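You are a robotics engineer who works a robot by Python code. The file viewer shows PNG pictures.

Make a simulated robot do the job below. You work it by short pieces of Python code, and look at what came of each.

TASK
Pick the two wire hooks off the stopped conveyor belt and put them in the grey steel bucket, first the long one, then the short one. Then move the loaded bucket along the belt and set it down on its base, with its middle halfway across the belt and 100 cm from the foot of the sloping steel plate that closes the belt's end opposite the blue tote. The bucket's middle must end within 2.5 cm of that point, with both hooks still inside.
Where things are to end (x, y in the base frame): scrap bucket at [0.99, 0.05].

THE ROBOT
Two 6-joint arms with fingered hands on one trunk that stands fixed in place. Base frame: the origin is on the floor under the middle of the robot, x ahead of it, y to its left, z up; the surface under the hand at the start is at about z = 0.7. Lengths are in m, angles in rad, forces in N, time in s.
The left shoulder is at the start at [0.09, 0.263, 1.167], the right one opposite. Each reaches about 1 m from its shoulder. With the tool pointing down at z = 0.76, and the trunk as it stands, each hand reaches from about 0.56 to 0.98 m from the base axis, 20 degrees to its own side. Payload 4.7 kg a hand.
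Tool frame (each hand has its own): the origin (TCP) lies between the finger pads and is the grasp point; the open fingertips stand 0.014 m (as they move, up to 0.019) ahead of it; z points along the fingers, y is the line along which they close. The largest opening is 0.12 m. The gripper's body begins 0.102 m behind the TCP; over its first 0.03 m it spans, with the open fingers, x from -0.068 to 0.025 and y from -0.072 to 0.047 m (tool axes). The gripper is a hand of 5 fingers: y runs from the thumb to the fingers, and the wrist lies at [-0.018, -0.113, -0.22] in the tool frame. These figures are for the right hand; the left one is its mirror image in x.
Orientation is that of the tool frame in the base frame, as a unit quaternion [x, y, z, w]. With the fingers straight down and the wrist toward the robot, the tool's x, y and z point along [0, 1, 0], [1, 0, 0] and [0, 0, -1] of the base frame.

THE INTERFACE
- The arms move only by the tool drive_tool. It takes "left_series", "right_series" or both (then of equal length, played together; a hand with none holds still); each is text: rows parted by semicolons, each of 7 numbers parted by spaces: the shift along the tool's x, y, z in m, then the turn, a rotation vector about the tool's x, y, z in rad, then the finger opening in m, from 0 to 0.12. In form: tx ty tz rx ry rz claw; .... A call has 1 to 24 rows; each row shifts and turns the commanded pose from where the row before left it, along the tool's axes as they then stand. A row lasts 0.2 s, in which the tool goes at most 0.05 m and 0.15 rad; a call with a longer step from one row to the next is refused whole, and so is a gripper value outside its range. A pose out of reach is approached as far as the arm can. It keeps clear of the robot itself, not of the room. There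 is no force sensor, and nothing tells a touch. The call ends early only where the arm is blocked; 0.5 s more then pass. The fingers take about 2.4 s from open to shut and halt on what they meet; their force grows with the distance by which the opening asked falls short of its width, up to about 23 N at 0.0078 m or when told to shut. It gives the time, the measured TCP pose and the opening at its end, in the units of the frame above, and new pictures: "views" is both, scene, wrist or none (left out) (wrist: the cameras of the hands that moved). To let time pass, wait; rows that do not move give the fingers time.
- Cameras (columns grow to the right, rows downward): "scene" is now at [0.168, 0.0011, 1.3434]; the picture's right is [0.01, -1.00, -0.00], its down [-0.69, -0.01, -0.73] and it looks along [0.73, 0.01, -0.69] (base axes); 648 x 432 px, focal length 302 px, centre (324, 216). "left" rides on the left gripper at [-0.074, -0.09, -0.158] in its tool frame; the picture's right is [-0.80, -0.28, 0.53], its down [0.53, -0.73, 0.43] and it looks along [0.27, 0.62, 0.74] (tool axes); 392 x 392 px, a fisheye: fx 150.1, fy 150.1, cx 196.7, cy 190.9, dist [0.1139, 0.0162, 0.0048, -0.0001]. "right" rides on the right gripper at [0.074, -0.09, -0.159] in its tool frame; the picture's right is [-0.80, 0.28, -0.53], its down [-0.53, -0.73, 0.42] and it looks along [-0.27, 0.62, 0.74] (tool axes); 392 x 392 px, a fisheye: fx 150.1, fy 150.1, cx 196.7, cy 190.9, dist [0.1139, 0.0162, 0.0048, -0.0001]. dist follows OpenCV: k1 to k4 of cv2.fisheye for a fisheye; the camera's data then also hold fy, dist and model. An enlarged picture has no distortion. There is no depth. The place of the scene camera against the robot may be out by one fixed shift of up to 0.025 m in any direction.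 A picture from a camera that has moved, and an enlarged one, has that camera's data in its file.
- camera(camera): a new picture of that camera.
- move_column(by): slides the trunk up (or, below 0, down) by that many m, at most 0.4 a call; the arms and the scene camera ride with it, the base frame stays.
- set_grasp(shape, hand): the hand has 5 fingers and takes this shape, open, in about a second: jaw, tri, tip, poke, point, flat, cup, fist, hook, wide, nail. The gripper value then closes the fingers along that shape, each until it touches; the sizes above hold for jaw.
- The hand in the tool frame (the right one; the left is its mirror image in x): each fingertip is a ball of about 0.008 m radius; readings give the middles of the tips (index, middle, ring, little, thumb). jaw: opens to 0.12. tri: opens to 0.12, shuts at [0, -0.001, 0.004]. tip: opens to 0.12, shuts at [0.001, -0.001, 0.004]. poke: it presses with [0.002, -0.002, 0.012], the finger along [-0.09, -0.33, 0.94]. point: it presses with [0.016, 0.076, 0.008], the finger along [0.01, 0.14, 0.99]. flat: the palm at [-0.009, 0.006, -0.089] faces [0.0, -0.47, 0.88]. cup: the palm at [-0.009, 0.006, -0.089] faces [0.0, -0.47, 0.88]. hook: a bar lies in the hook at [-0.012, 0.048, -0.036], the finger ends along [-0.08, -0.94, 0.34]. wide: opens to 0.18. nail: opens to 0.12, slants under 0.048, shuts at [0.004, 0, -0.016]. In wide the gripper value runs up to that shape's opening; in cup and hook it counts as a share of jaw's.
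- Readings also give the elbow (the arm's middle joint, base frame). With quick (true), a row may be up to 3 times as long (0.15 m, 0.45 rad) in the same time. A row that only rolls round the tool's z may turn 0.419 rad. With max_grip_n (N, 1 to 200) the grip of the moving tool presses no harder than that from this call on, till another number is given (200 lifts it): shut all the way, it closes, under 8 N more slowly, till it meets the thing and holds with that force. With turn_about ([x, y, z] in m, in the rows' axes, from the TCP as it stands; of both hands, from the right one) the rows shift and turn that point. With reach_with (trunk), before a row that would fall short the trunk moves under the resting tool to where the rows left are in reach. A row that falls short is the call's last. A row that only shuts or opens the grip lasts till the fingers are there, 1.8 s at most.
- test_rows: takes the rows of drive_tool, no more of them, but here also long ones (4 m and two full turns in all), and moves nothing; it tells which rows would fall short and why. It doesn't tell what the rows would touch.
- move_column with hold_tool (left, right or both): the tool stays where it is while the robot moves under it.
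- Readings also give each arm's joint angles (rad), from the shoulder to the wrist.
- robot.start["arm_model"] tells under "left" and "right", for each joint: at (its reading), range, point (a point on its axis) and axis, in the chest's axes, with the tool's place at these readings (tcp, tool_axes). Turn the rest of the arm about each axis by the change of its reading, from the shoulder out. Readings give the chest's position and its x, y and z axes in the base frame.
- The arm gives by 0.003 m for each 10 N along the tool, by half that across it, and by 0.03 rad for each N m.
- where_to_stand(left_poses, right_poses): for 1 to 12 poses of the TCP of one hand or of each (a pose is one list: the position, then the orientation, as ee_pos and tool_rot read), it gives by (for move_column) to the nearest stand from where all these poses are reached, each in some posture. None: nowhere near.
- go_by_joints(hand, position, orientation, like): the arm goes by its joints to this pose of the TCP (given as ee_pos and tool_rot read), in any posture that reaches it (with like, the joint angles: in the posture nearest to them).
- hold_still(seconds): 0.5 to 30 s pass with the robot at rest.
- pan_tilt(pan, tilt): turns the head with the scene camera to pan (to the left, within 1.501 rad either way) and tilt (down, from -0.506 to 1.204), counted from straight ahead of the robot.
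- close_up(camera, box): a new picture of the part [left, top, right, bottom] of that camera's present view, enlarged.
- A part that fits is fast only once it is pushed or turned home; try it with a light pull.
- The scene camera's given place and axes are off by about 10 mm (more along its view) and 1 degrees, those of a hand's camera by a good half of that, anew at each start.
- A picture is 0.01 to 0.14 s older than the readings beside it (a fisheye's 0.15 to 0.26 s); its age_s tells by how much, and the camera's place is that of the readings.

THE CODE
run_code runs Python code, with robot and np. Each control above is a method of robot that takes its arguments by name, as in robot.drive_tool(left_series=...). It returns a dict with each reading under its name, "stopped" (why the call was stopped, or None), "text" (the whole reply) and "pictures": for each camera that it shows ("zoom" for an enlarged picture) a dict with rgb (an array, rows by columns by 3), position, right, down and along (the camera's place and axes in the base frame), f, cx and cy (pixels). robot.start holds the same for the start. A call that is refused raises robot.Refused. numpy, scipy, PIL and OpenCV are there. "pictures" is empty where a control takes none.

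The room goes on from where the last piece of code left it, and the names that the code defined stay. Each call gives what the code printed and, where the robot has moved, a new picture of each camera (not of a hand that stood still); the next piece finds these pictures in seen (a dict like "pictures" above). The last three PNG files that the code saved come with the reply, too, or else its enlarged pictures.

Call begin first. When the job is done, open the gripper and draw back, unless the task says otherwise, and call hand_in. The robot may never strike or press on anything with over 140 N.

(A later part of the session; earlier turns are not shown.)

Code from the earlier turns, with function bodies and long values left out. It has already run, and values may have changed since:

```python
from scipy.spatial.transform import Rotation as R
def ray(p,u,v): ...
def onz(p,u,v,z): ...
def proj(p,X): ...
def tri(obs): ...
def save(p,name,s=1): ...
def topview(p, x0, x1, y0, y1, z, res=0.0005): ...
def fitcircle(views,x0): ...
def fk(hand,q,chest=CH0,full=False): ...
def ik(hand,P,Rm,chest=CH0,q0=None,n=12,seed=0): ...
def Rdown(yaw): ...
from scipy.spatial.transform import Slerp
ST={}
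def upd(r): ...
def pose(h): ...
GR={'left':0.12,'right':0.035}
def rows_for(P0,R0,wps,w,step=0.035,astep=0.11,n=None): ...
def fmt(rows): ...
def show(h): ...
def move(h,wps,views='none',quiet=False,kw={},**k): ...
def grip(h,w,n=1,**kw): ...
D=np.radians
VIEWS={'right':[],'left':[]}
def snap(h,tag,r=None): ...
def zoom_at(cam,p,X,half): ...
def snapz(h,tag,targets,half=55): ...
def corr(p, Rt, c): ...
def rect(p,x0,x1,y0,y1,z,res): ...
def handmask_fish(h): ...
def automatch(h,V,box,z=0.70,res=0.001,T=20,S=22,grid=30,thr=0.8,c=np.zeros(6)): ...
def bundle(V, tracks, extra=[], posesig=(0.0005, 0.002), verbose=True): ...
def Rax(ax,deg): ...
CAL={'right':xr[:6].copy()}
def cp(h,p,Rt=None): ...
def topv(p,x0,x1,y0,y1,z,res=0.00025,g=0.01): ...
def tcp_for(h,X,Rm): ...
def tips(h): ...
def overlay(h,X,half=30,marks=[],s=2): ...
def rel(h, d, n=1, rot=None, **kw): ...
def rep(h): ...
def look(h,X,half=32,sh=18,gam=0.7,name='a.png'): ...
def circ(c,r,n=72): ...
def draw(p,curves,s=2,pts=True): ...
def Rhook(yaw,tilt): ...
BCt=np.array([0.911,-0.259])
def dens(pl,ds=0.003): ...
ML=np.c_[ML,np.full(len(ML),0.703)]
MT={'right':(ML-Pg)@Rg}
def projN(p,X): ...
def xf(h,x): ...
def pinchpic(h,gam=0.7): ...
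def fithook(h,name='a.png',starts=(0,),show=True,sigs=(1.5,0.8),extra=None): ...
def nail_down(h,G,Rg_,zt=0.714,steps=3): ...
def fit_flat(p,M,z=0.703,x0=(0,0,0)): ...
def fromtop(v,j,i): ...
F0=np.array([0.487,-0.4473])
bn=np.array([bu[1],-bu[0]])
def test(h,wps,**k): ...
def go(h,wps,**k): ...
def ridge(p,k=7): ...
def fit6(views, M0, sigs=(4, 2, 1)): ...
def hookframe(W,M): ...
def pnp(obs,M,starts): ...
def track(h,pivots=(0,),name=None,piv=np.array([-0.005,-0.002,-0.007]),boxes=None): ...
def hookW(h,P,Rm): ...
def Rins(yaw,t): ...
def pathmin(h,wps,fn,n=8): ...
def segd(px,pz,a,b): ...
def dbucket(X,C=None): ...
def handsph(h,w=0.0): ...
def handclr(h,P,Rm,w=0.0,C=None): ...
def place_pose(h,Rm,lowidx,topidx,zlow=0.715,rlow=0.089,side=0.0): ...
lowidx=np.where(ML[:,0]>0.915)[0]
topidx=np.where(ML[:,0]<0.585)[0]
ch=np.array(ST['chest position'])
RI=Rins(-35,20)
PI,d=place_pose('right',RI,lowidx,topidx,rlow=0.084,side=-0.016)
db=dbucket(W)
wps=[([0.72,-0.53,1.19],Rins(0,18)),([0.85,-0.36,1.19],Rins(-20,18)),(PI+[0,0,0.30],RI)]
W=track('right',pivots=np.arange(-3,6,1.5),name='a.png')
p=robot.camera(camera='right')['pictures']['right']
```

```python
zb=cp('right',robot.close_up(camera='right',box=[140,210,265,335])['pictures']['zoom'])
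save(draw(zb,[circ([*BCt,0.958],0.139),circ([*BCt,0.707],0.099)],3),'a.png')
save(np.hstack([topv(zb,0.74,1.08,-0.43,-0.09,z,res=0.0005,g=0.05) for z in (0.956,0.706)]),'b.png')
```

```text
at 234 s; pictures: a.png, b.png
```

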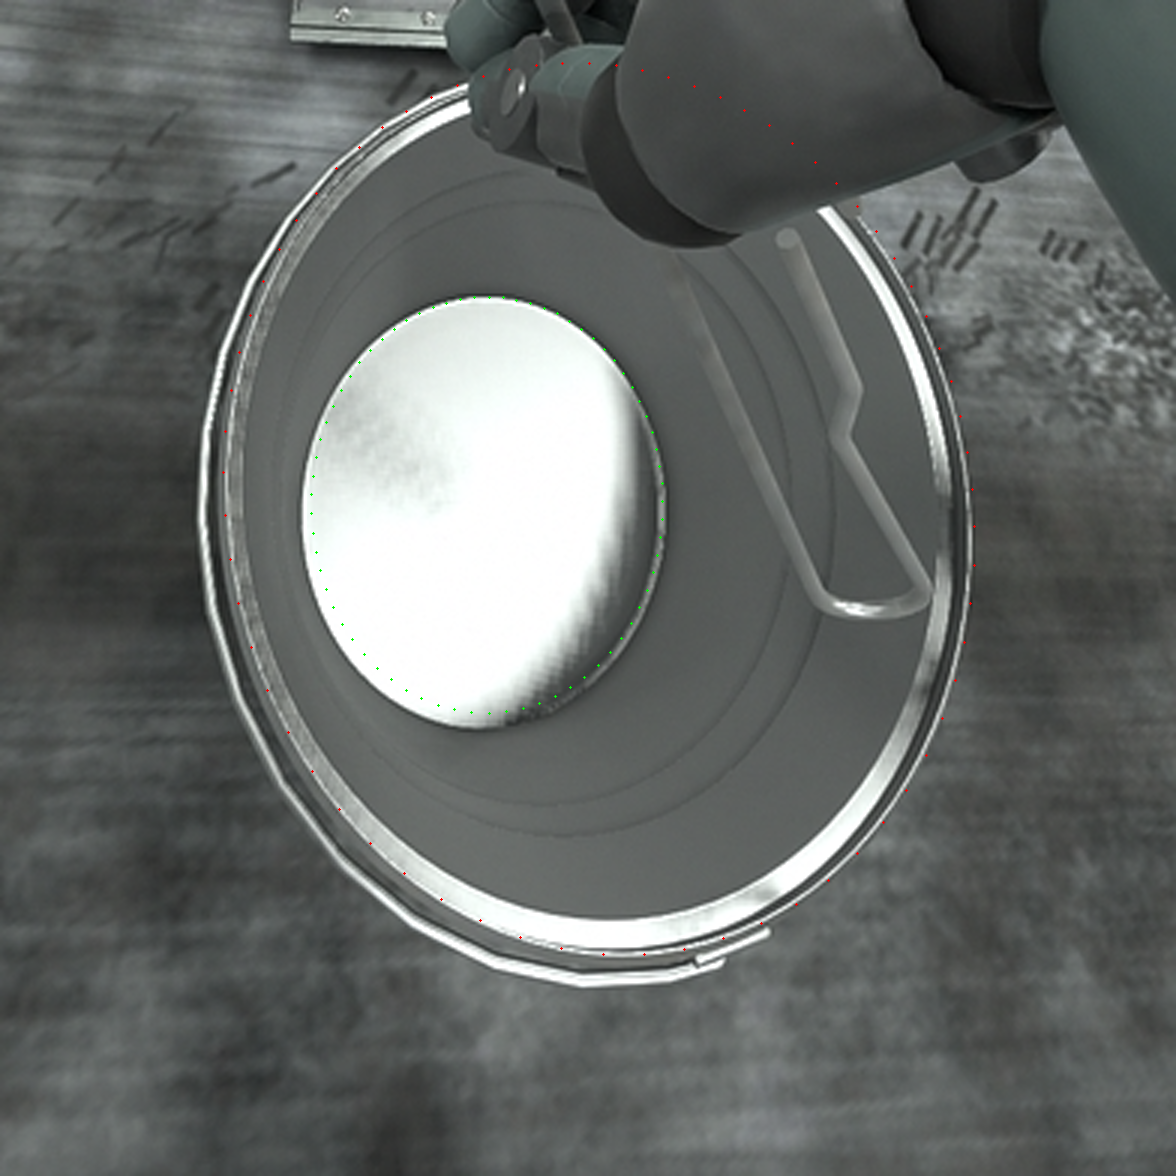

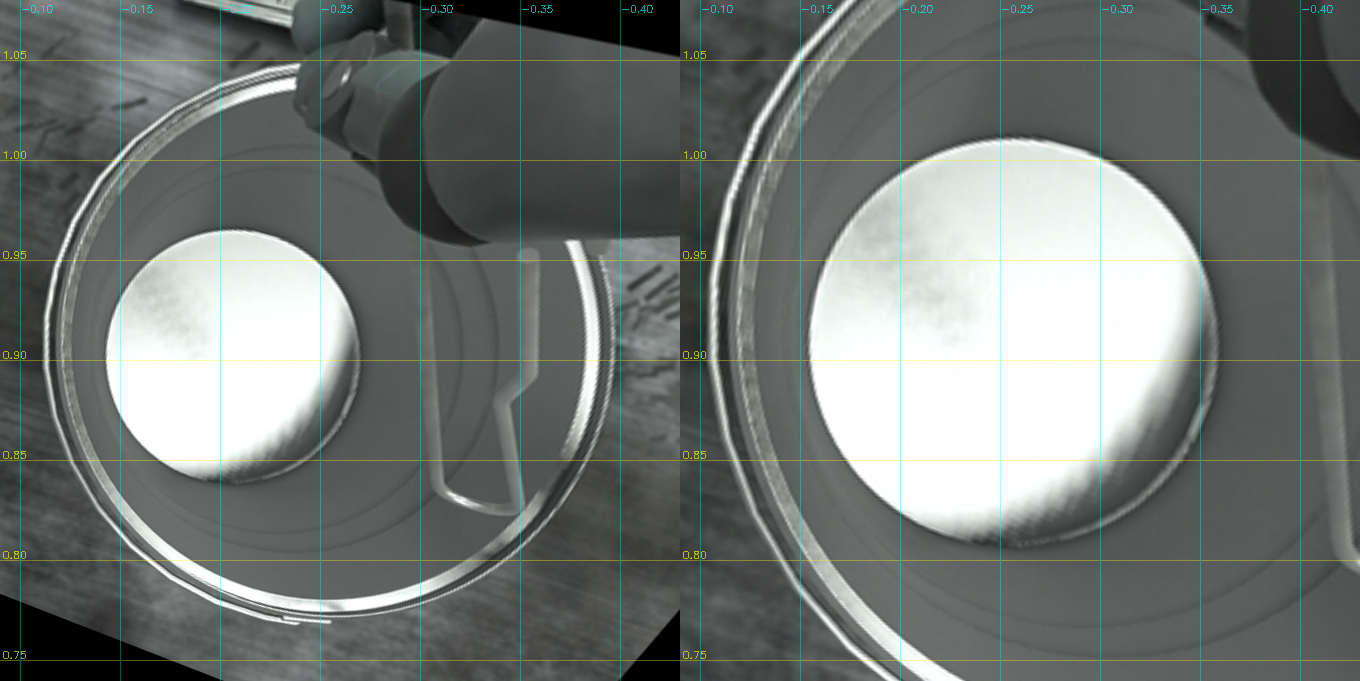

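```python
BCt=np.array([0.9098,-0.2578])
best=[]
for t in (20,21.5,23,24.5):
    Rm=Rins(-35,t)
    for side in np.arange(-0.03,0.031,0.005):
        for rlow in (0.08,0.085,0.09,0.093):
            Pp,d=place_pose('right',Rm,lowidx,topidx,zlow=0.713,rlow=rlow,side=side)
            W=hookW('right',Pp,Rm); rr=np.hypot(*(W[lowidx,:2]-BCt).T)
            wall=(0.099+(W[lowidx,2]-0.707)*0.12-rr).min()
            if wall<0.006: continue
            best.append((round(handclr('right',Pp,Rm,0.075)[0],4),t,round(side,3),rlow,round(wall,4),round(dbucket(W)[ML[:,0]<0.7].min(),4),Pp))
for t in (20,21.5,23,24.5): print(max([b for b in best if b[1]==t],key=lambda b:b[0]))
```

```text
(np.float64(0.0079), 20, np.float64(-0.02), 0.093, np.float64(0.0067), np.float64(0.0132), array([ 0.9552, -0.1909,  0.8869]))
(np.float64(0.0122), 21.5, np.float64(-0.02), 0.093, np.float64(0.0067), np.float64(0.0212), array([ 0.9523, -0.1937,  0.8908]))
(np.float64(0.0167), 23, np.float64(-0.02), 0.093, np.float64(0.0066), np.float64(0.0288), array([ 0.9493, -0.1965,  0.8945]))
(np.float64(0.0212), 24.5, np.float64(-0.02), 0.093, np.float64(0.0066), np.float64(0.0361), array([ 0.9462, -0.1994,  0.8981]))
at 234 s; pictures: none, as the robot has not moved
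```

```python
RI=Rins(-35,21.5); PI=np.array([0.9523,-0.1937,0.8908])
r=go('right',[(PI+[0.004,0.004,0.28],RI),(PI+[0.004,0.004,0.06],RI)],step=0.02)
upd(robot.hold_still(seconds=0.5))
W=track('right',pivots=(0,1.5),name='a.png')
r=go('right',[(PI+[0,0,0.004],RI)],step=0.01)
upd(robot.hold_still(seconds=0.5)); P,Rm=pose('right')
p=robot.camera(camera='right')['pictures']['right']
W=hookW('right',P,Rm); print(W[W[:,2].argmin()])
save(draw(cp('right',p),[circ([*BCt,0.958],0.139),circ([*BCt,0.707],0.099),W[::2]],2),'b.png')
p=robot.camera(camera='scene')['pictures']['scene']
save(zoom_at('scene',p,[*BCt,0.95],70),'c.png',2)
```

```text
right P [ 0.9563 -0.1872  0.9491] y [ 0.8194 -0.5732 -0.0064] z [ 0.2077  0.3073 -0.9287] w 0.0 q [1.127, 0.18, 0.0, 0.812, 0.014, -1.203, 0.944] chest z 1.227 t 237.4
  err [ 0.      0.0025 -0.0017] [0.0075 0.0025 0.0005]
fit6 [-0.0021 -0.0021  0.0029 -0.0141 -0.0063 -0.0148] -0.6342198
pivot try 0 axis in tool [-0.8256 -0.1682  0.5386] rel angle 32.6 ref [-0.0073 -0.0069 -0.0131] low [ 0.8346 -0.2827  0.7741]
right P [ 0.9527 -0.1941  0.8956] y [ 0.8186 -0.5744  0.006 ] z [ 0.2139  0.2952 -0.9312] w 0.0 q [1.075, 0.164, 0.0, 0.761, -0.016, -1.098, 0.949] chest z 1.227 t 240.4
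  err [ 0.0004 -0.0004  0.0008] [-0.0052 -0.0037 -0.001 ]
[ 0.8316 -0.2913  0.7214]
at 241 s; pictures: scene, right, a.png, b.png, c.png
```

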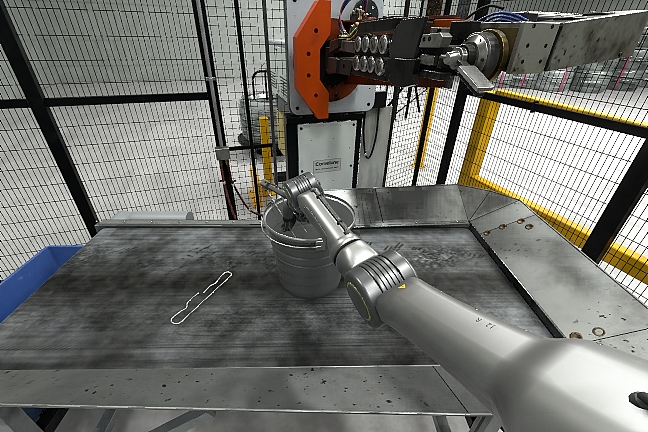

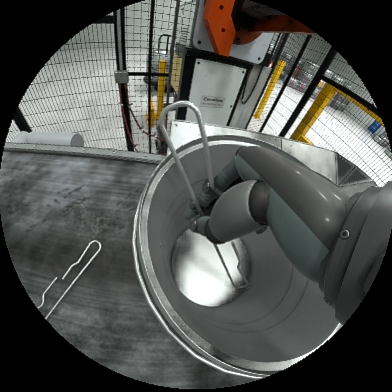

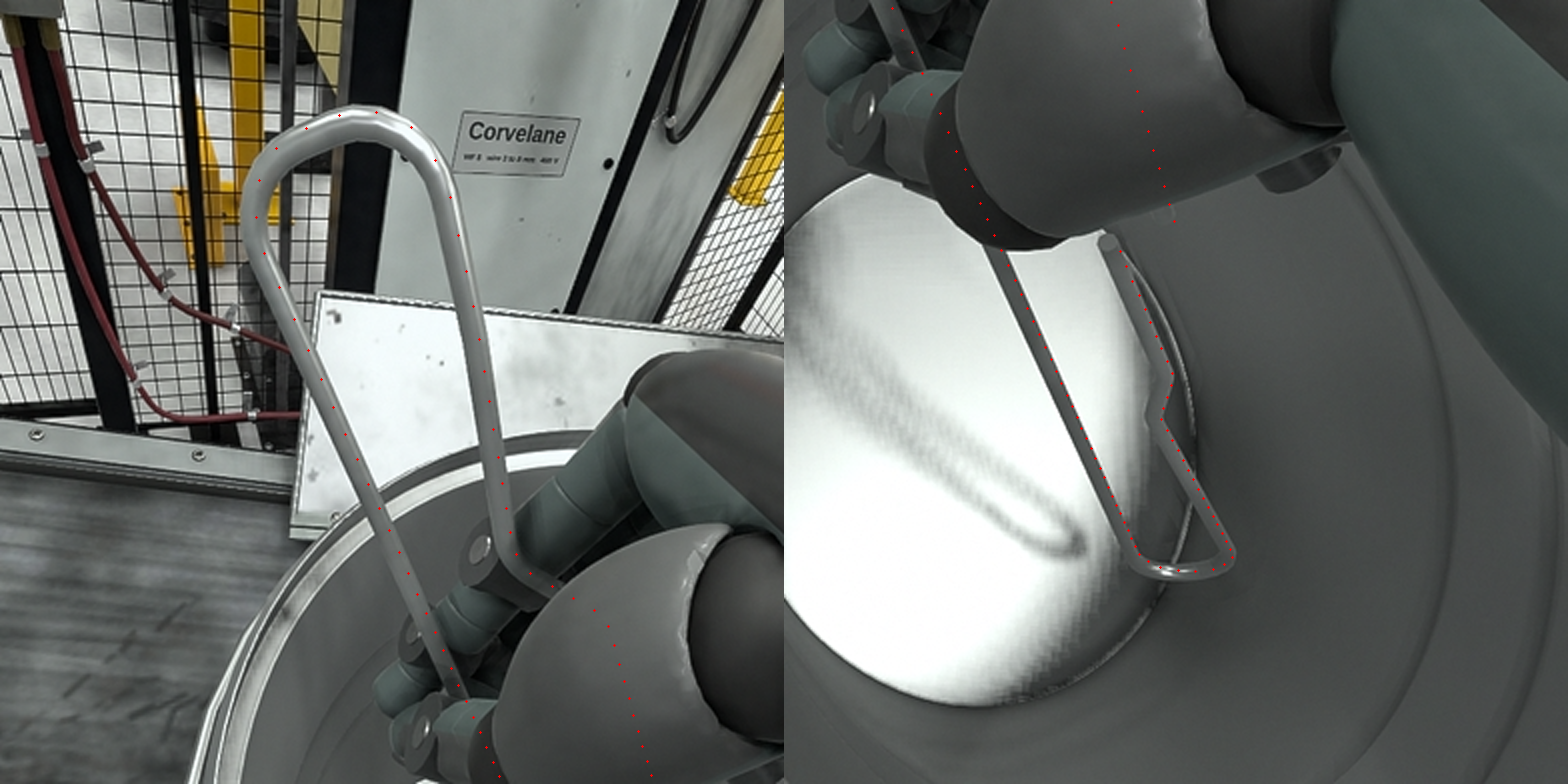

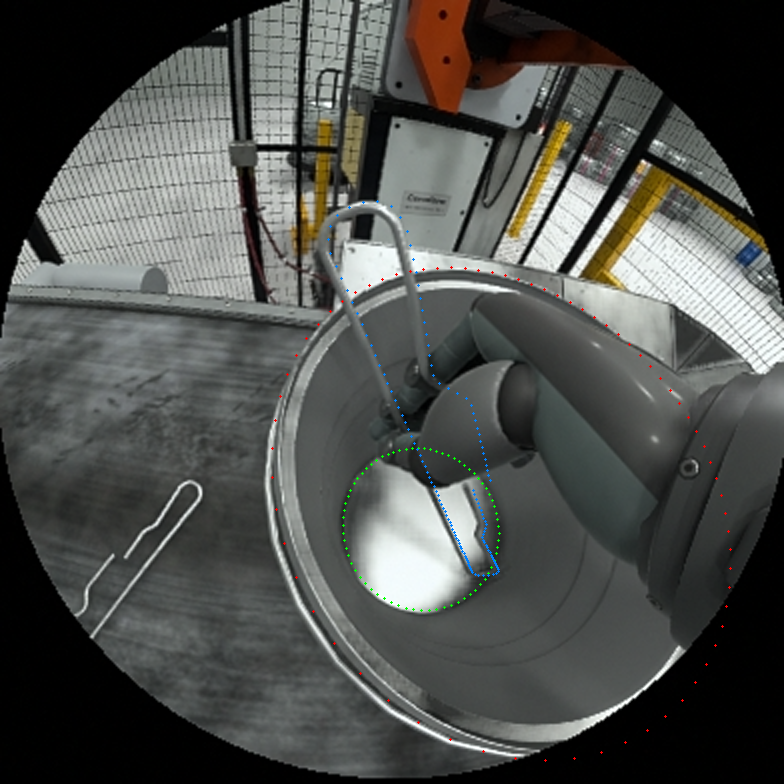

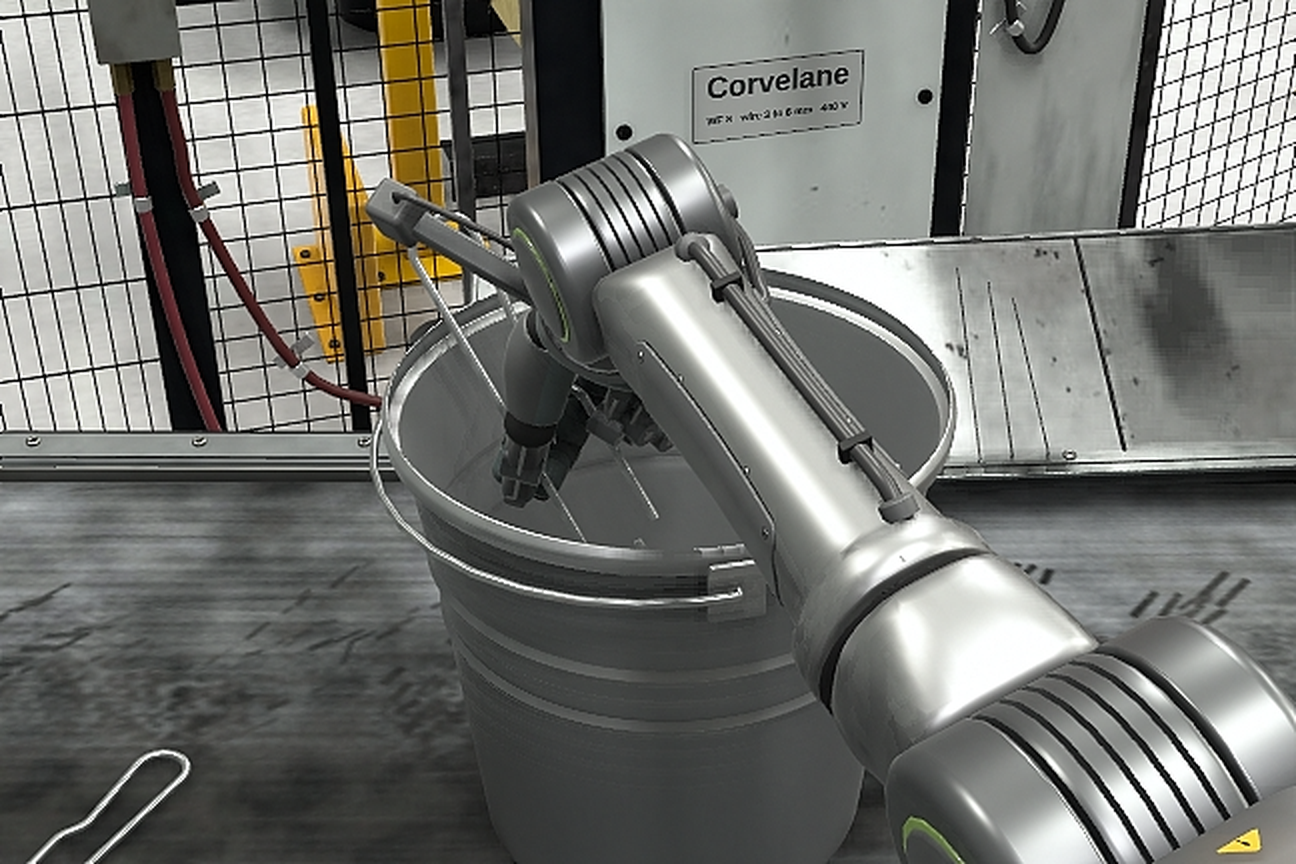

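```python
rel('right',[0,0,-0.007],n=2)
ims=[]
for w in (0.008,0.025,0.05,0.072):
    grip('right',w,n=3); upd(robot.hold_still(seconds=0.5))
    ims.append(np.asarray(robot.close_up(camera='right',box=[120,90,300,310])['pictures']['zoom']['rgb']))
save(np.vstack([np.hstack(ims[:2]),np.hstack(ims[2:])]),'a.png',1.5)
p=robot.camera(camera='scene')['pictures']['scene']
save(zoom_at('scene',p,[*BCt,0.95],70),'c.png',2)
```

```text
width 0.008 tips [0.0101, 0.0059, 0.0035] [0.0, -0.0156, 0.0026] None
width 0.0251 tips [0.01, 0.0213, 0.0039] [0.0006, -0.0225, 0.0045] None
width 0.0471 tips [0.0107, 0.033, 0.0053] [-0.0011, -0.0344, 0.0036] None
width 0.0693 tips [0.0106, 0.044, 0.0049] [0.0001, -0.0448, 0.0043] None
at 250 s; pictures: scene, right, a.png, c.png
```

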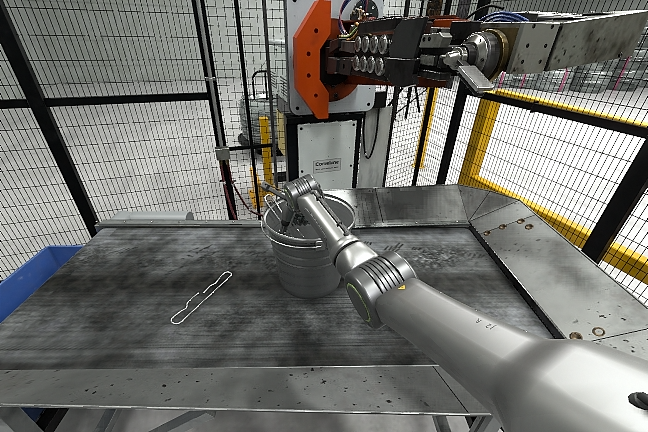

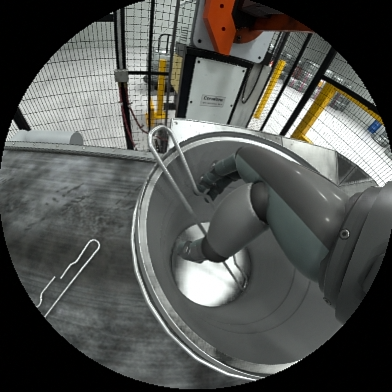

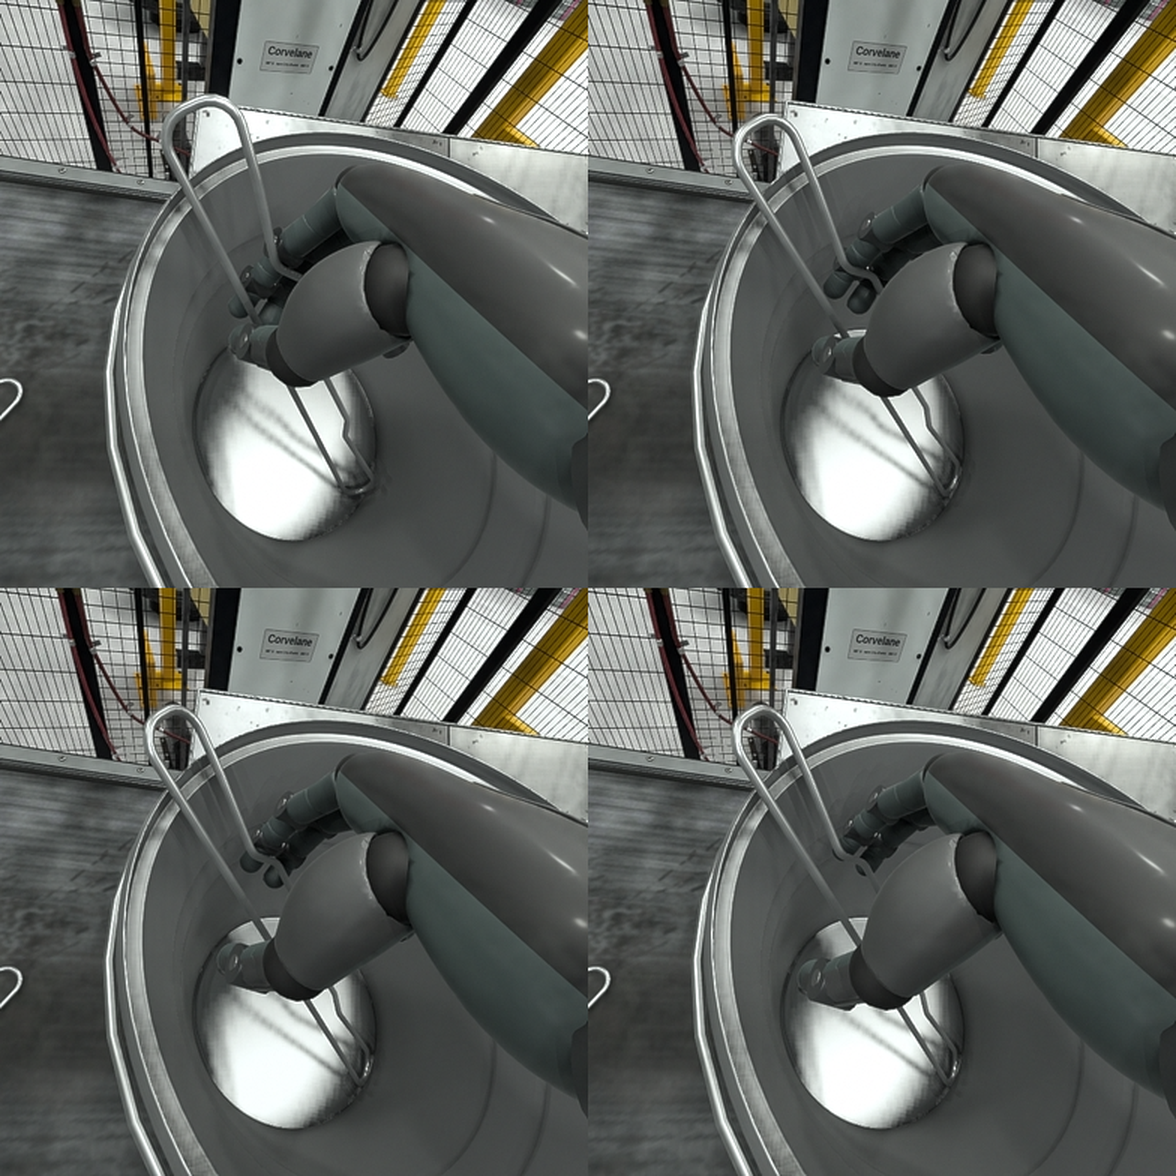

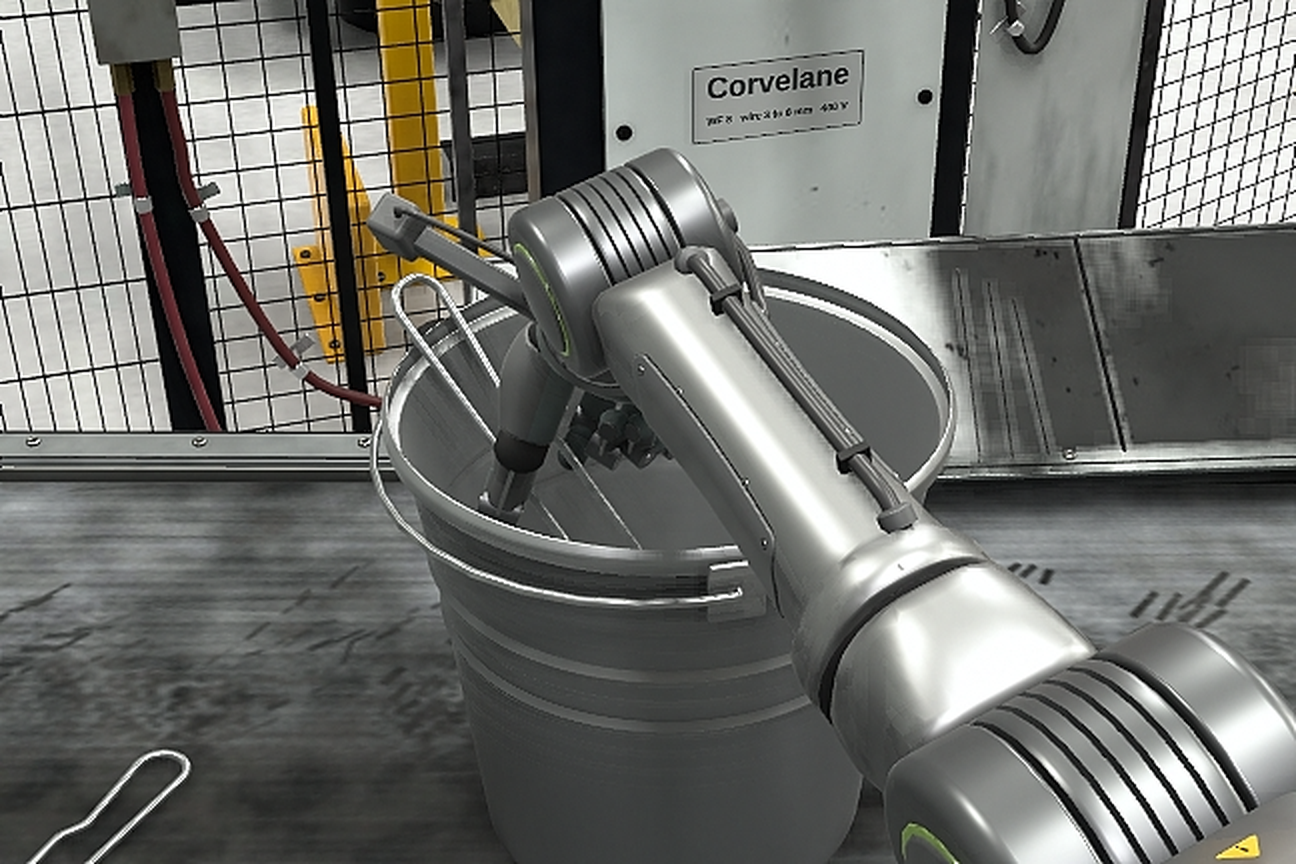

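```python
P,Rm=pose('right')
wps=[(P+Rm@np.array([-0.003,0.008,-0.012]),Rm),(P+Rm@np.array([-0.006,0.010,-0.055]),Rm)]
print(pathmin('right',wps,lambda P,Rm: handclr('right',P,Rm,0.07)[0]))
r=go('right',wps,step=0.008)
a=np.asarray(robot.close_up(camera='right',box=[120,90,300,310])['pictures']['zoom']['rgb'])
P,Rm=pose('right')
wps=[(np.array([0.90,-0.23,1.08]),Rm)]
print(pathmin('right',wps,lambda P,Rm: handclr('right',P,Rm,0.07)[0]))
r=go('right',wps,step=0.02)
upd(robot.hold_still(seconds=0.5))
p=robot.camera(camera='right')['pictures']['right']
b=np.asarray(robot.close_up(camera='right',box=[100,130,300,330])['pictures']['zoom']['rgb'])
save(np.hstack([a,b]),'a.png',2)
r=go('right',[([0.66,-0.48,1.08],Rins(0,0))])
```

```text
[0.013 0.016]
right P [ 0.9462 -0.2219  0.9382] y [ 0.8184 -0.5747  0.0077] z [ 0.2149  0.2935 -0.9315] w 0.0694 q [1.063, 0.215, 0.0, 0.897, 0.035, -1.222, 0.911] chest z 1.227 t 251.7
  err [-0.     -0.0005 -0.0009] [-0.0008 -0.0027 -0.0005]
[0.034]
right P [ 0.8994 -0.2295  1.0787] y [ 0.8175 -0.5759  0.0065] z [ 0.2136  0.2926 -0.9321] w 0.0694 q [1.119, 0.29, 0.0, 1.227, 0.105, -1.607, 0.904] chest z 1.2263 t 253.8
  err [-0.0006  0.0005 -0.0013] [-0.0006  0.0019 -0.0016]
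right P [ 0.6594 -0.4803  1.0797] y [ 1.     -0.0042  0.0028] z [ 0.0028  0.0028 -1.    ] w 0.0694 q [0.677, 1.007, 0.0, 1.827, 0.96, -1.723, 0.401] chest z 1.2239 t 256.8
  err [-0.0006 -0.0003 -0.0003] [ 0.0028 -0.0028 -0.0042]
at 257 s; pictures: scene, right, a.png
```

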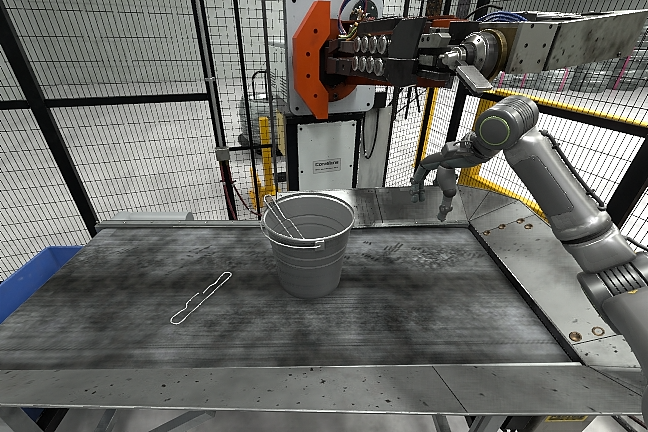

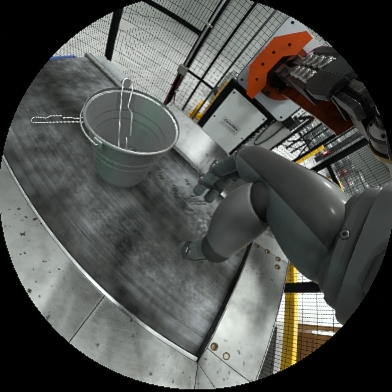

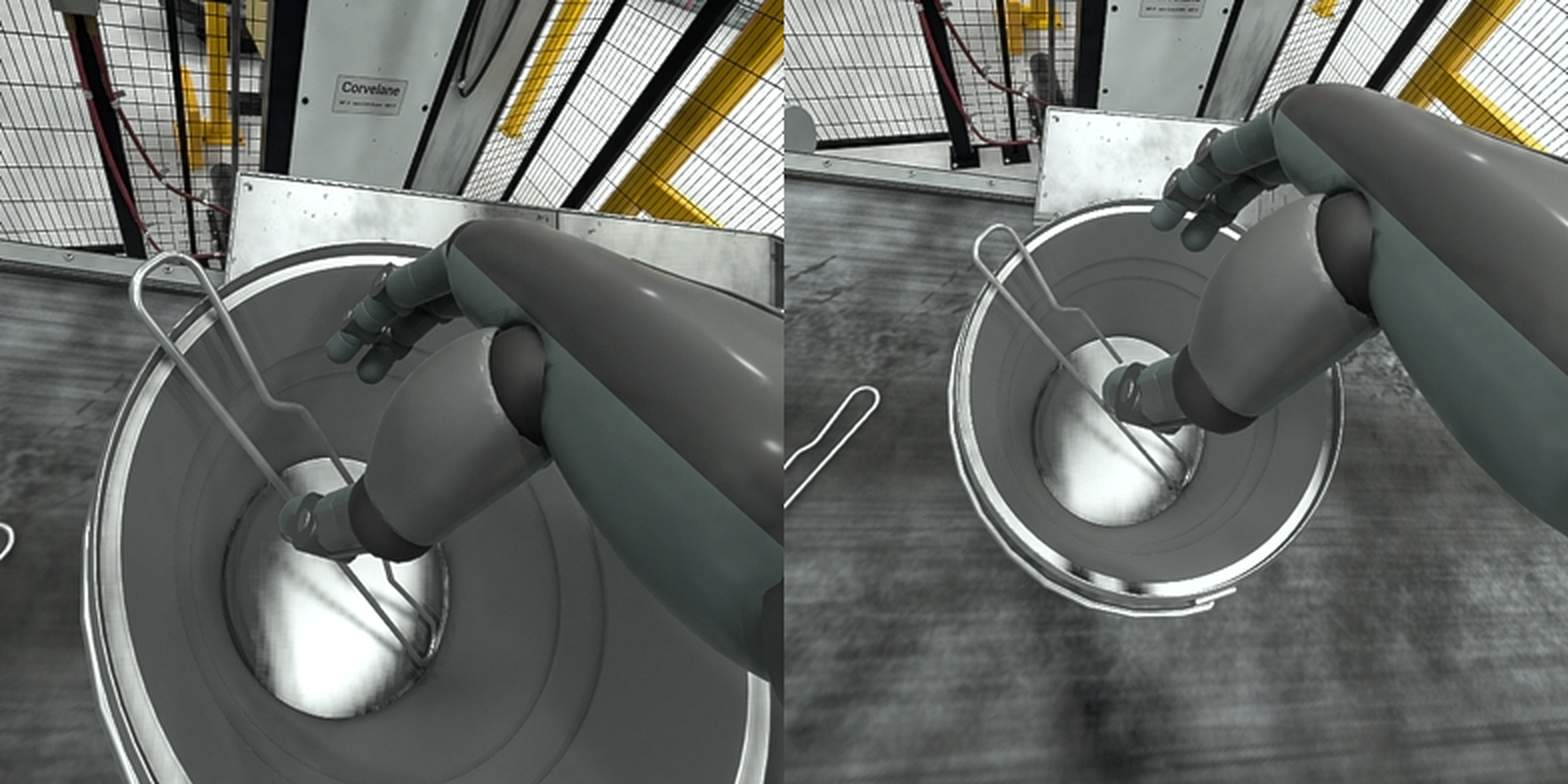

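```python
def terr(X):
    X=np.atleast_2d(X); b=(X[:,:2]-F0)@bn; z=X[:,2]
    prof=[(0.7,0.701),(0.015,0.701),(0,0.728),(-0.155,0.82)]
    return np.min([segd(b,z,prof[i],prof[i+1]) for i in range(3)],axis=0)
def armclr(h,q,ch,C=None):
    P,Rm,pts=fk(h,q,ch,True); s,e,w=pts[1],pts[3],pts[5]
    A=np.linspace(s,e,8);B=np.linspace(e,w,10)
    return round(min((terr(A)-0.07).min(),(terr(B)-0.06).min()),3),round(min((dbucket(A,C)-0.07).min(),(dbucket(B,C)-0.055).min()),3),e.round(3)
print(ST['left_ee_pos'],ST['left_elbow'],fk('left',ST['left_joint angles'],np.array(ST['chest position']),True)[2][3])
for name,X,Rm,q0 in [('notch',[0.912,0.122,0.693],Rdown(D(44)),[1,0.3,0,0.8,0,-1.5,1]),('dragend',[0.73,0.17,0.73],Rdown(D(71)),[0.6,0.3,0,1.4,0,-1.5,1.2]),('regrip',[0.73,0.17,0.735],Rdown(D(-109)),[0.6,0.5,0,1.0,1,-1.5,-1.8])]:
    for cz in (1.15,1.08,1.02,0.96):
        ch=np.array([0.0044,0,cz]); s=ik('left',np.array(X),Rm,ch,q0=q0,n=1)[0]
        print(name,cz,s[0].round(2),round(s[1],4),armclr('left',s[0],ch))
```

```text
[0.6218, 0.4006, 1.1514] [0.3659, 0.5656, 1.1152] [0.3665 0.5659 1.1138]
notch 1.15 [ 1.24 -0.05  0.    0.17 -0.46 -1.02  1.31] 0.034 (np.float64(0.119), np.float64(0.16), array([0.481, 0.154, 1.026]))
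notch 1.08 [ 1.33 -0.03  0.    0.17 -0.41 -1.12  1.25] 0.0174 (np.float64(0.1), np.float64(0.147), array([0.491, 0.149, 0.994]))
notch 1.02 [ 1.41 -0.01  0.    0.17 -0.36 -1.2   1.2 ] 0.0074 (np.float64(0.081), np.float64(0.14), array([0.498, 0.147, 0.968]))
notch 0.96 [ 1.49  0.01  0.    0.17 -0.32 -1.28  1.15] 0.0013 (np.float64(0.056), np.float64(0.135), array([0.502, 0.145, 0.943]))
dragend 1.15 [ 0.77 -0.15  0.    1.22 -0.71 -1.85  1.31] 0.0 (np.float64(0.021), np.float64(0.205), array([0.375, 0.161, 0.859]))
dragend 1.08 [ 0.84 -0.14  0.    1.32 -0.72 -1.99  1.21] 0.0 (np.float64(-0.01), np.float64(0.205), array([0.395, 0.161, 0.81 ]))
dragend 1.02 [ 0.88 -0.14  0.    1.38 -0.77 -2.01  1.14] 0.0255 (np.float64(-0.042), np.float64(0.205), array([0.405, 0.157, 0.763]))
dragend 0.96 [ 0.92 -0.15  0.    1.43 -0.83 -2.01  1.07] 0.054 (np.float64(-0.049), np.float64(0.206), array([0.414, 0.149, 0.717]))
regrip 1.15 [ 0.97  0.22  0.    0.75  0.91 -1.81 -1.68] 0.0 (np.float64(0.069), np.float64(0.348), array([0.457, 0.296, 0.945]))
regrip 1.08 [ 1.    0.25  0.    0.89  0.97 -1.93 -1.55] 0.0 (np.float64(0.032), np.float64(0.348), array([0.464, 0.304, 0.89 ]))
regrip 1.02 [ 1.05  0.28  0.    0.96  1.03 -2.   -1.45] 0.0 (np.float64(0.007), np.float64(0.348), array([0.475, 0.309, 0.852]))
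regrip 0.96 [ 1.12  0.31  0.    0.95  1.09 -2.01 -1.38] 0.0202 (np.float64(-0.017), np.float64(0.351), array([0.488, 0.312, 0.824]))
at 257 s; pictures: none, as the robot has not moved
```

```python
def ik1(h,P,Rm,ch,q0):
    return ik(h,np.array(P,float),Rm,ch,q0=q0,n=1)[0]
def armpath(h,wps,n=3,C=None,ch=None,verbose=False):
    P0,R0=pose(h);q=np.array(ST[h+'_joint angles']);ch=np.array(ST['chest position']) if ch is None else ch;mt=9;mb=9
    for P1,R1 in wps:
        P1=np.array(P1,float); sl=Slerp([0,1],R.from_matrix([R0,R1]))
        for s in np.linspace(0,1,n+1)[1:]:
            q,e=ik1(h,P0+(P1-P0)*s,sl(s).as_matrix(),ch,q); a,b,el=armclr(h,q,ch,C); mt=min(mt,a);mb=min(mb,b)
            if verbose: print(q.round(2),round(e,4),a,b,el)
        P0,R0=P1,R1
    return mt,mb
def go(h,wps,minarm=0.02,**k):
    assert test(h,wps), 'not in reach'
    mt,mb=armpath(h,wps)
    assert mt>minarm and mb>minarm, ('arm clearance',mt,mb)
    r=move(h,wps,**k)
    assert not r['stopped'], r['stopped']
    return r
go('right',[([0.66,-0.54,1.16],Rins(0,0))],quiet=True)
upd(robot.move_column(by=-0.10)); upd(robot.pan_tilt(pan=0.15,tilt=0.65))
GR['left']=0.04
VIEWS['left']=[]
TGs=[[0.95,0.09,0.70]]
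plan=[('a',[0.80,0.28,0.88],Rdown(D(0))),('b',[0.86,0.22,0.82],Rdown(D(-35))),('c',[0.85,0.16,0.83],Rdown(D(30))),('d',[0.90,0.16,0.83],Rax([0,1,0],-30)@Rdown(D(30))),('e',[0.88,0.14,0.83],Rax([1,0,0],-28)@Rax([0,1,0],-10)@Rdown(D(0))),('f',[0.86,0.2,0.82],Rax([1,0,0],18)@Rax([0,1,0],-10)@Rdown(D(10))),('g',[0.84,0.17,0.80],Rdown(D(44)))]
for tag,P,Rm in plan:
    try:
        go('left',[(P,Rm)])
    except AssertionError as e:
        print(tag,'skipped',e); continue
    upd(robot.hold_still(seconds=0.5)); snapz('left',tag,TGs,half=60)
VL=VIEWS['left']
ims=[np.asarray(v['z'][0]['rgb']) for v in VL]; ims+=[ims[0]*0]*(8-len(ims))
save(np.vstack([np.hstack(ims[:4]),np.hstack(ims[4:8])]),'a.png')
```

```text
left P [0.8009 0.2795 0.8789] y [ 1.     -0.0028 -0.    ] z [ 0.      0.0028 -1.    ] w 0.0389 q [0.866, 0.349, 0.0, 1.508, 0.288, -1.698, 0.209] chest z 1.1256 t 264.6
  err [ 0.0009 -0.0005 -0.0011] [ 0.0028  0.     -0.0028]
left P [0.8602 0.22   0.8224] y [ 0.8209 -0.571  -0.0053] z [-0.0028  0.0053 -1.    ] w 0.0389 q [0.993, 0.312, 0.0, 1.019, 0.618, -1.408, -0.44] chest z 1.1256 t 266.8
  err [0.0002 0.     0.0024] [0.0053 0.0028 0.0032]
left P [0.851  0.1585 0.8299] y [0.8674 0.4976 0.0003] z [ 0.0025 -0.0037 -1.    ] w 0.0389 q [1.005, 0.023, 0.0, 1.148, -0.295, -1.616, 0.707] chest z 1.1247 t 270.0
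  err [ 0.001  -0.0015 -0.0001] [-0.0037 -0.0025 -0.0028]
d skipped ('arm clearance', np.float64(0.019), np.float64(0.233))
left P [0.8795 0.1415 0.8294] y [0.985  0.0815 0.1524] z [ 0.1728 -0.4623 -0.8697] w 0.0389 q [0.845, 0.206, 0.0, 1.244, 0.456, -1.141, 0.422] chest z 1.1259 t 272.5
  err [-0.0005  0.0015 -0.0006] [ 0.0001  0.001  -0.    ]
left P [0.8595 0.2001 0.8201] y [0.9696 0.1104 0.2184] z [ 0.1759  0.3059 -0.9357] w 0.0389 q [0.866, 0.009, 0.0, 1.304, -0.414, -1.37, 0.232] chest z 1.1256 t 275.1
  err [-0.0005  0.0001  0.0001] [ 0.002  -0.0019 -0.0016]
left P [0.8406 0.1696 0.8006] y [ 0.7181  0.6959 -0.0089] z [-0.0068 -0.0058 -1.    ] w 0.0389 q [1.0, -0.005, 0.0, 1.077, -0.415, -1.665, 0.934] chest z 1.1256 t 277.5
  err [ 0.0006 -0.0004  0.0006] [-0.0058  0.0068  0.0017]
at 278 s; pictures: scene, right, left, a.png
```

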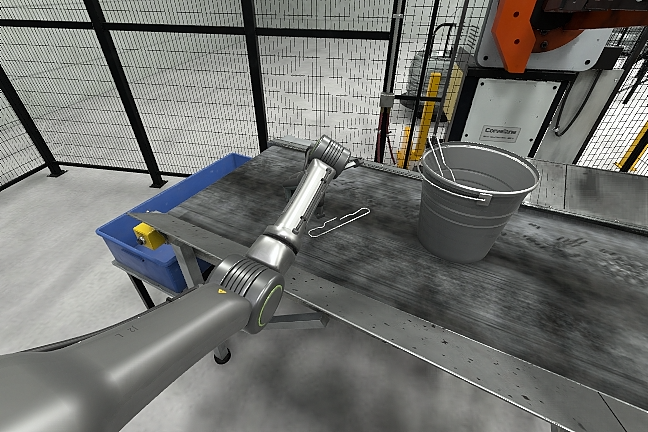

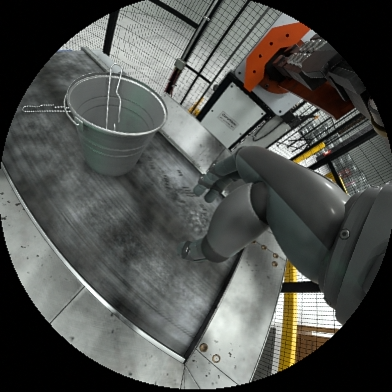

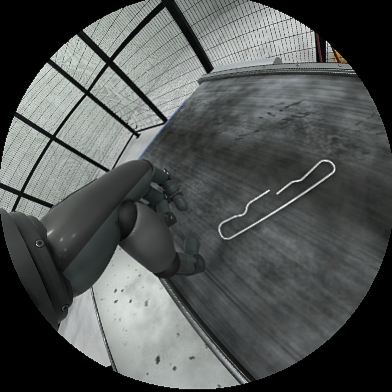

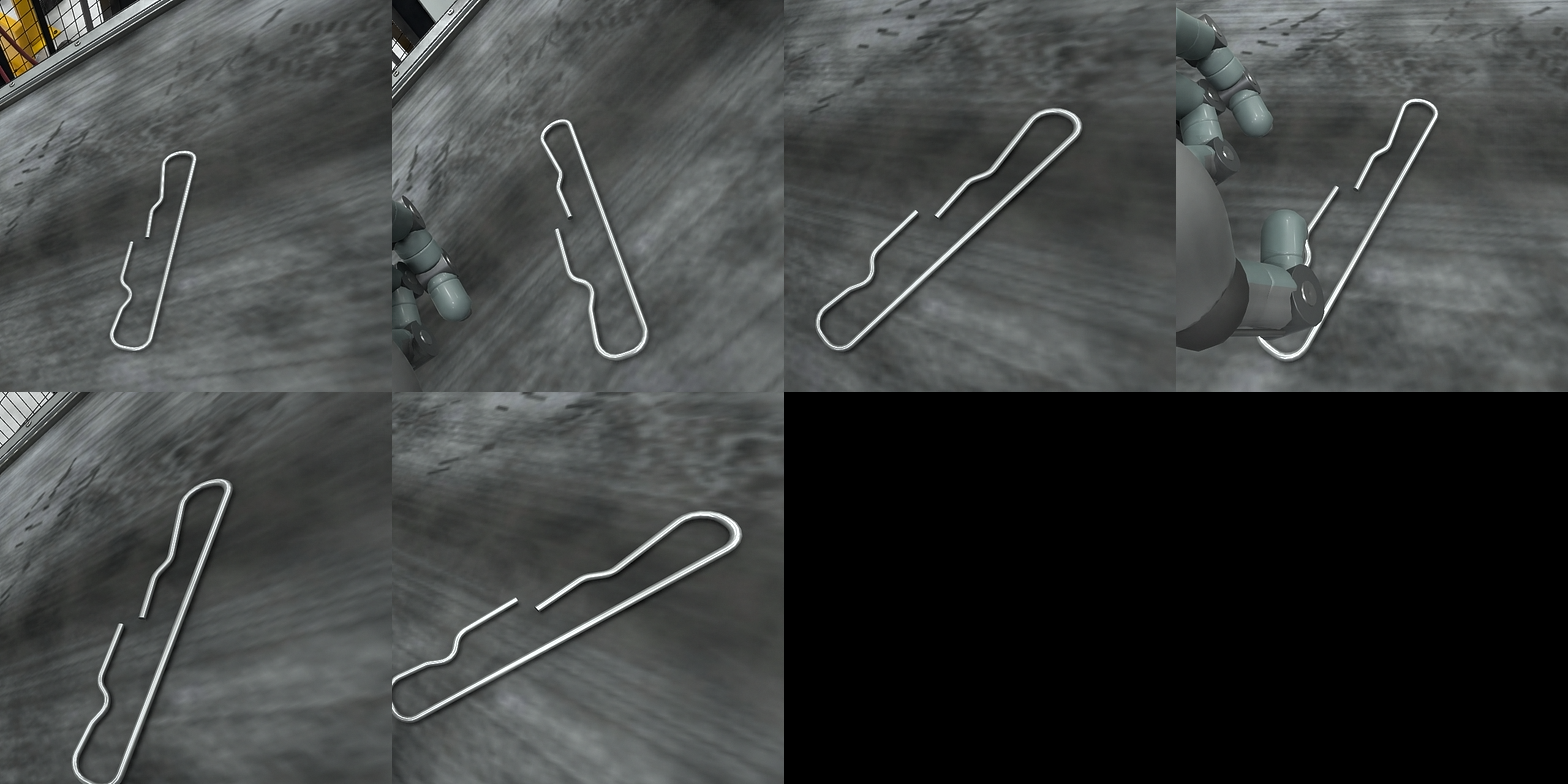

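```python
manL={'a':[(132,242),(147.5,237)],'b':[(557-392,229),(570.5-392,216)],'c':[(917-784,212),(936.5-784,216)],'e':[(1338-1176,187),(1356.5-1176,188)],'f':[(121,624-392),(142,617-392)],'g':[(517-392,599-392),(537.5-392,609-392)]}
extraL=[[(k,v['z'][0],*manL[v['tag']][j]) for k,v in enumerate(VL)] for j in range(2)]
c=np.zeros(6)
for it in range(2):
    tracksL=automatch('left',VL,(0.75,1.32,-0.13,0.42),z=0.701,c=c)
    print(len(tracksL),[sum(k in t for t in tracksL) for k in range(len(VL))])
    xl,X=bundle(VL,tracksL,extraL); c=xl[:6]
    print(X[-2:]);print(np.percentile(X[:-2,2],[10,25,50,75,90]))
CAL['left']=xl[:6].copy()
save(np.hstack([topv(corr(v['z'][0],v['R'],CAL['left']),0.85,1.06,-0.03,0.19,0.7035,res=0.0003) for v in (VL[2],VL[1])]),'a.png')
```

```text
117 [114, 55, 105, 65, 104, 89]
c [-0.0108 -0.0021 -0.0086 -0.0013 -0.0051  0.0024] sd [0.0009 0.0012 0.0012 0.0022 0.0024 0.0035] rms 0.0007036341287291292 med 0.00039886823985854126
[[ 0.0006  0.0001  0.0001 -0.0002 -0.0015  0.0008]
 [-0.0009  0.0002  0.0004 -0.0004  0.0005 -0.0015]
 [ 0.0006 -0.0002 -0.0003 -0.0011 -0.0008 -0.0003]
 [ 0.0004  0.     -0.0005  0.0017  0.0006 -0.0004]
 [-0.     -0.0002  0.      0.0001 -0.0002  0.0014]
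 [-0.0007  0.0001  0.0004 -0.0004  0.0004 -0.    ]]
[[0.9506 0.1013 0.7031]
 [0.9453 0.0869 0.7032]]
[0.6981 0.6986 0.6992 0.6996 0.7004]
110 [108, 49, 101, 61, 99, 89]
c [-0.0109 -0.0022 -0.0087 -0.0006 -0.0054  0.0031] sd [0.0009 0.0013 0.0012 0.0023 0.0025 0.0035] rms 0.000497253739509486 med 0.00032084703301751215
[[ 0.0005 -0.      0.0001 -0.0001 -0.0017  0.0014]
 [-0.0008  0.0002  0.0004 -0.0005  0.0002 -0.0017]
 [ 0.0007 -0.0002 -0.0004 -0.0013 -0.0006 -0.0004]
 [ 0.0004  0.0001 -0.0004  0.0019  0.0006 -0.0007]
 [-0.     -0.0001  0.0001 -0.0002 -0.0002  0.0011]
 [-0.0007 -0.      0.0002 -0.0005  0.0004  0.0001]]
[[0.9506 0.1009 0.7027]
 [0.9453 0.0865 0.7027]]
[0.6977 0.6981 0.6984 0.6988 0.6991]
at 278 s; pictures: a.png
```

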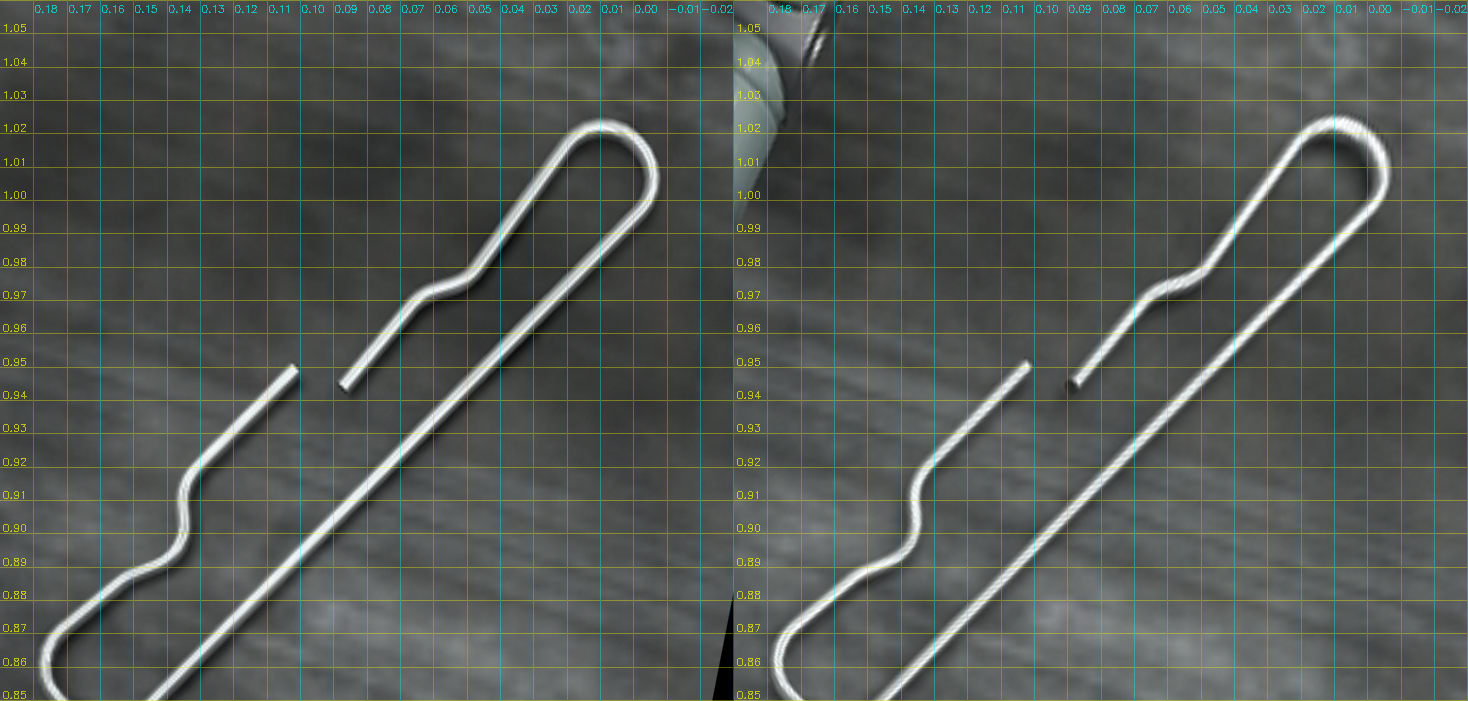

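```python
px=[(294,369),(195,470),(185,487),(183,530),(177,550),(165,560),(125,580),(62,630),(48,648),(46,672),(55,695),(78,717),(103,727),(128,721),(150,700),(645,205),(654,183),(651,160),(633,135),(607,125),(585,129),(568,145),(475,270),(460,283),(428,292),(413,303),(343,386)]
plS=[(1.06-v*0.0003,0.19-u*0.0003) for u,v in px]
MS=dens(plS,0.003); MS=np.c_[MS,np.full(len(MS),0.703)]
zc=corr(VL[2]['z'][0],VL[2]['R'],CAL['left'])
save(draw(zc,[MS],3),'a.png'); print('CoM',MS.mean(0),len(MS)*0.003)
GS=np.array([0.887,0.127]); RS=Rdown(D(45))@Rax([1,0,0],-1.5)
for cz in (1.12,1.08,1.04):
    ch=np.array([0.0044,0,cz]); s=ik1('left',tcp_for('left',[*GS,0.708],RS),RS,ch,[1,0.0,0,0.8,-0.4,-1.5,1]); print(cz,s[0].round(2),round(s[1],4),armclr('left',s[0],ch))
print(robot.where_to_stand(left_poses=[list(tcp_for('left',[*GS,0.705],RS))+list(R.from_matrix(RS).as_quat())])['text'])
```

```text
CoM [0.9317 0.085  0.703 ] 0.522
1.12 [ 1.27 -0.05  0.    0.17 -0.48 -1.1   1.32] 0.0044 (np.float64(0.107), np.float64(0.15), array([0.483, 0.148, 1.009]))
1.08 [ 1.22 -0.04  0.    0.41 -0.46 -1.28  1.21] 0.0 (np.float64(0.061), np.float64(0.146), array([0.479, 0.157, 0.947]))
1.04 [ 1.2  -0.04  0.    0.56 -0.44 -1.4   1.14] 0.0 (np.float64(0.025), np.float64(0.146), array([0.478, 0.162, 0.902]))
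by: None
at 278 s; pictures: scene, a.png
```

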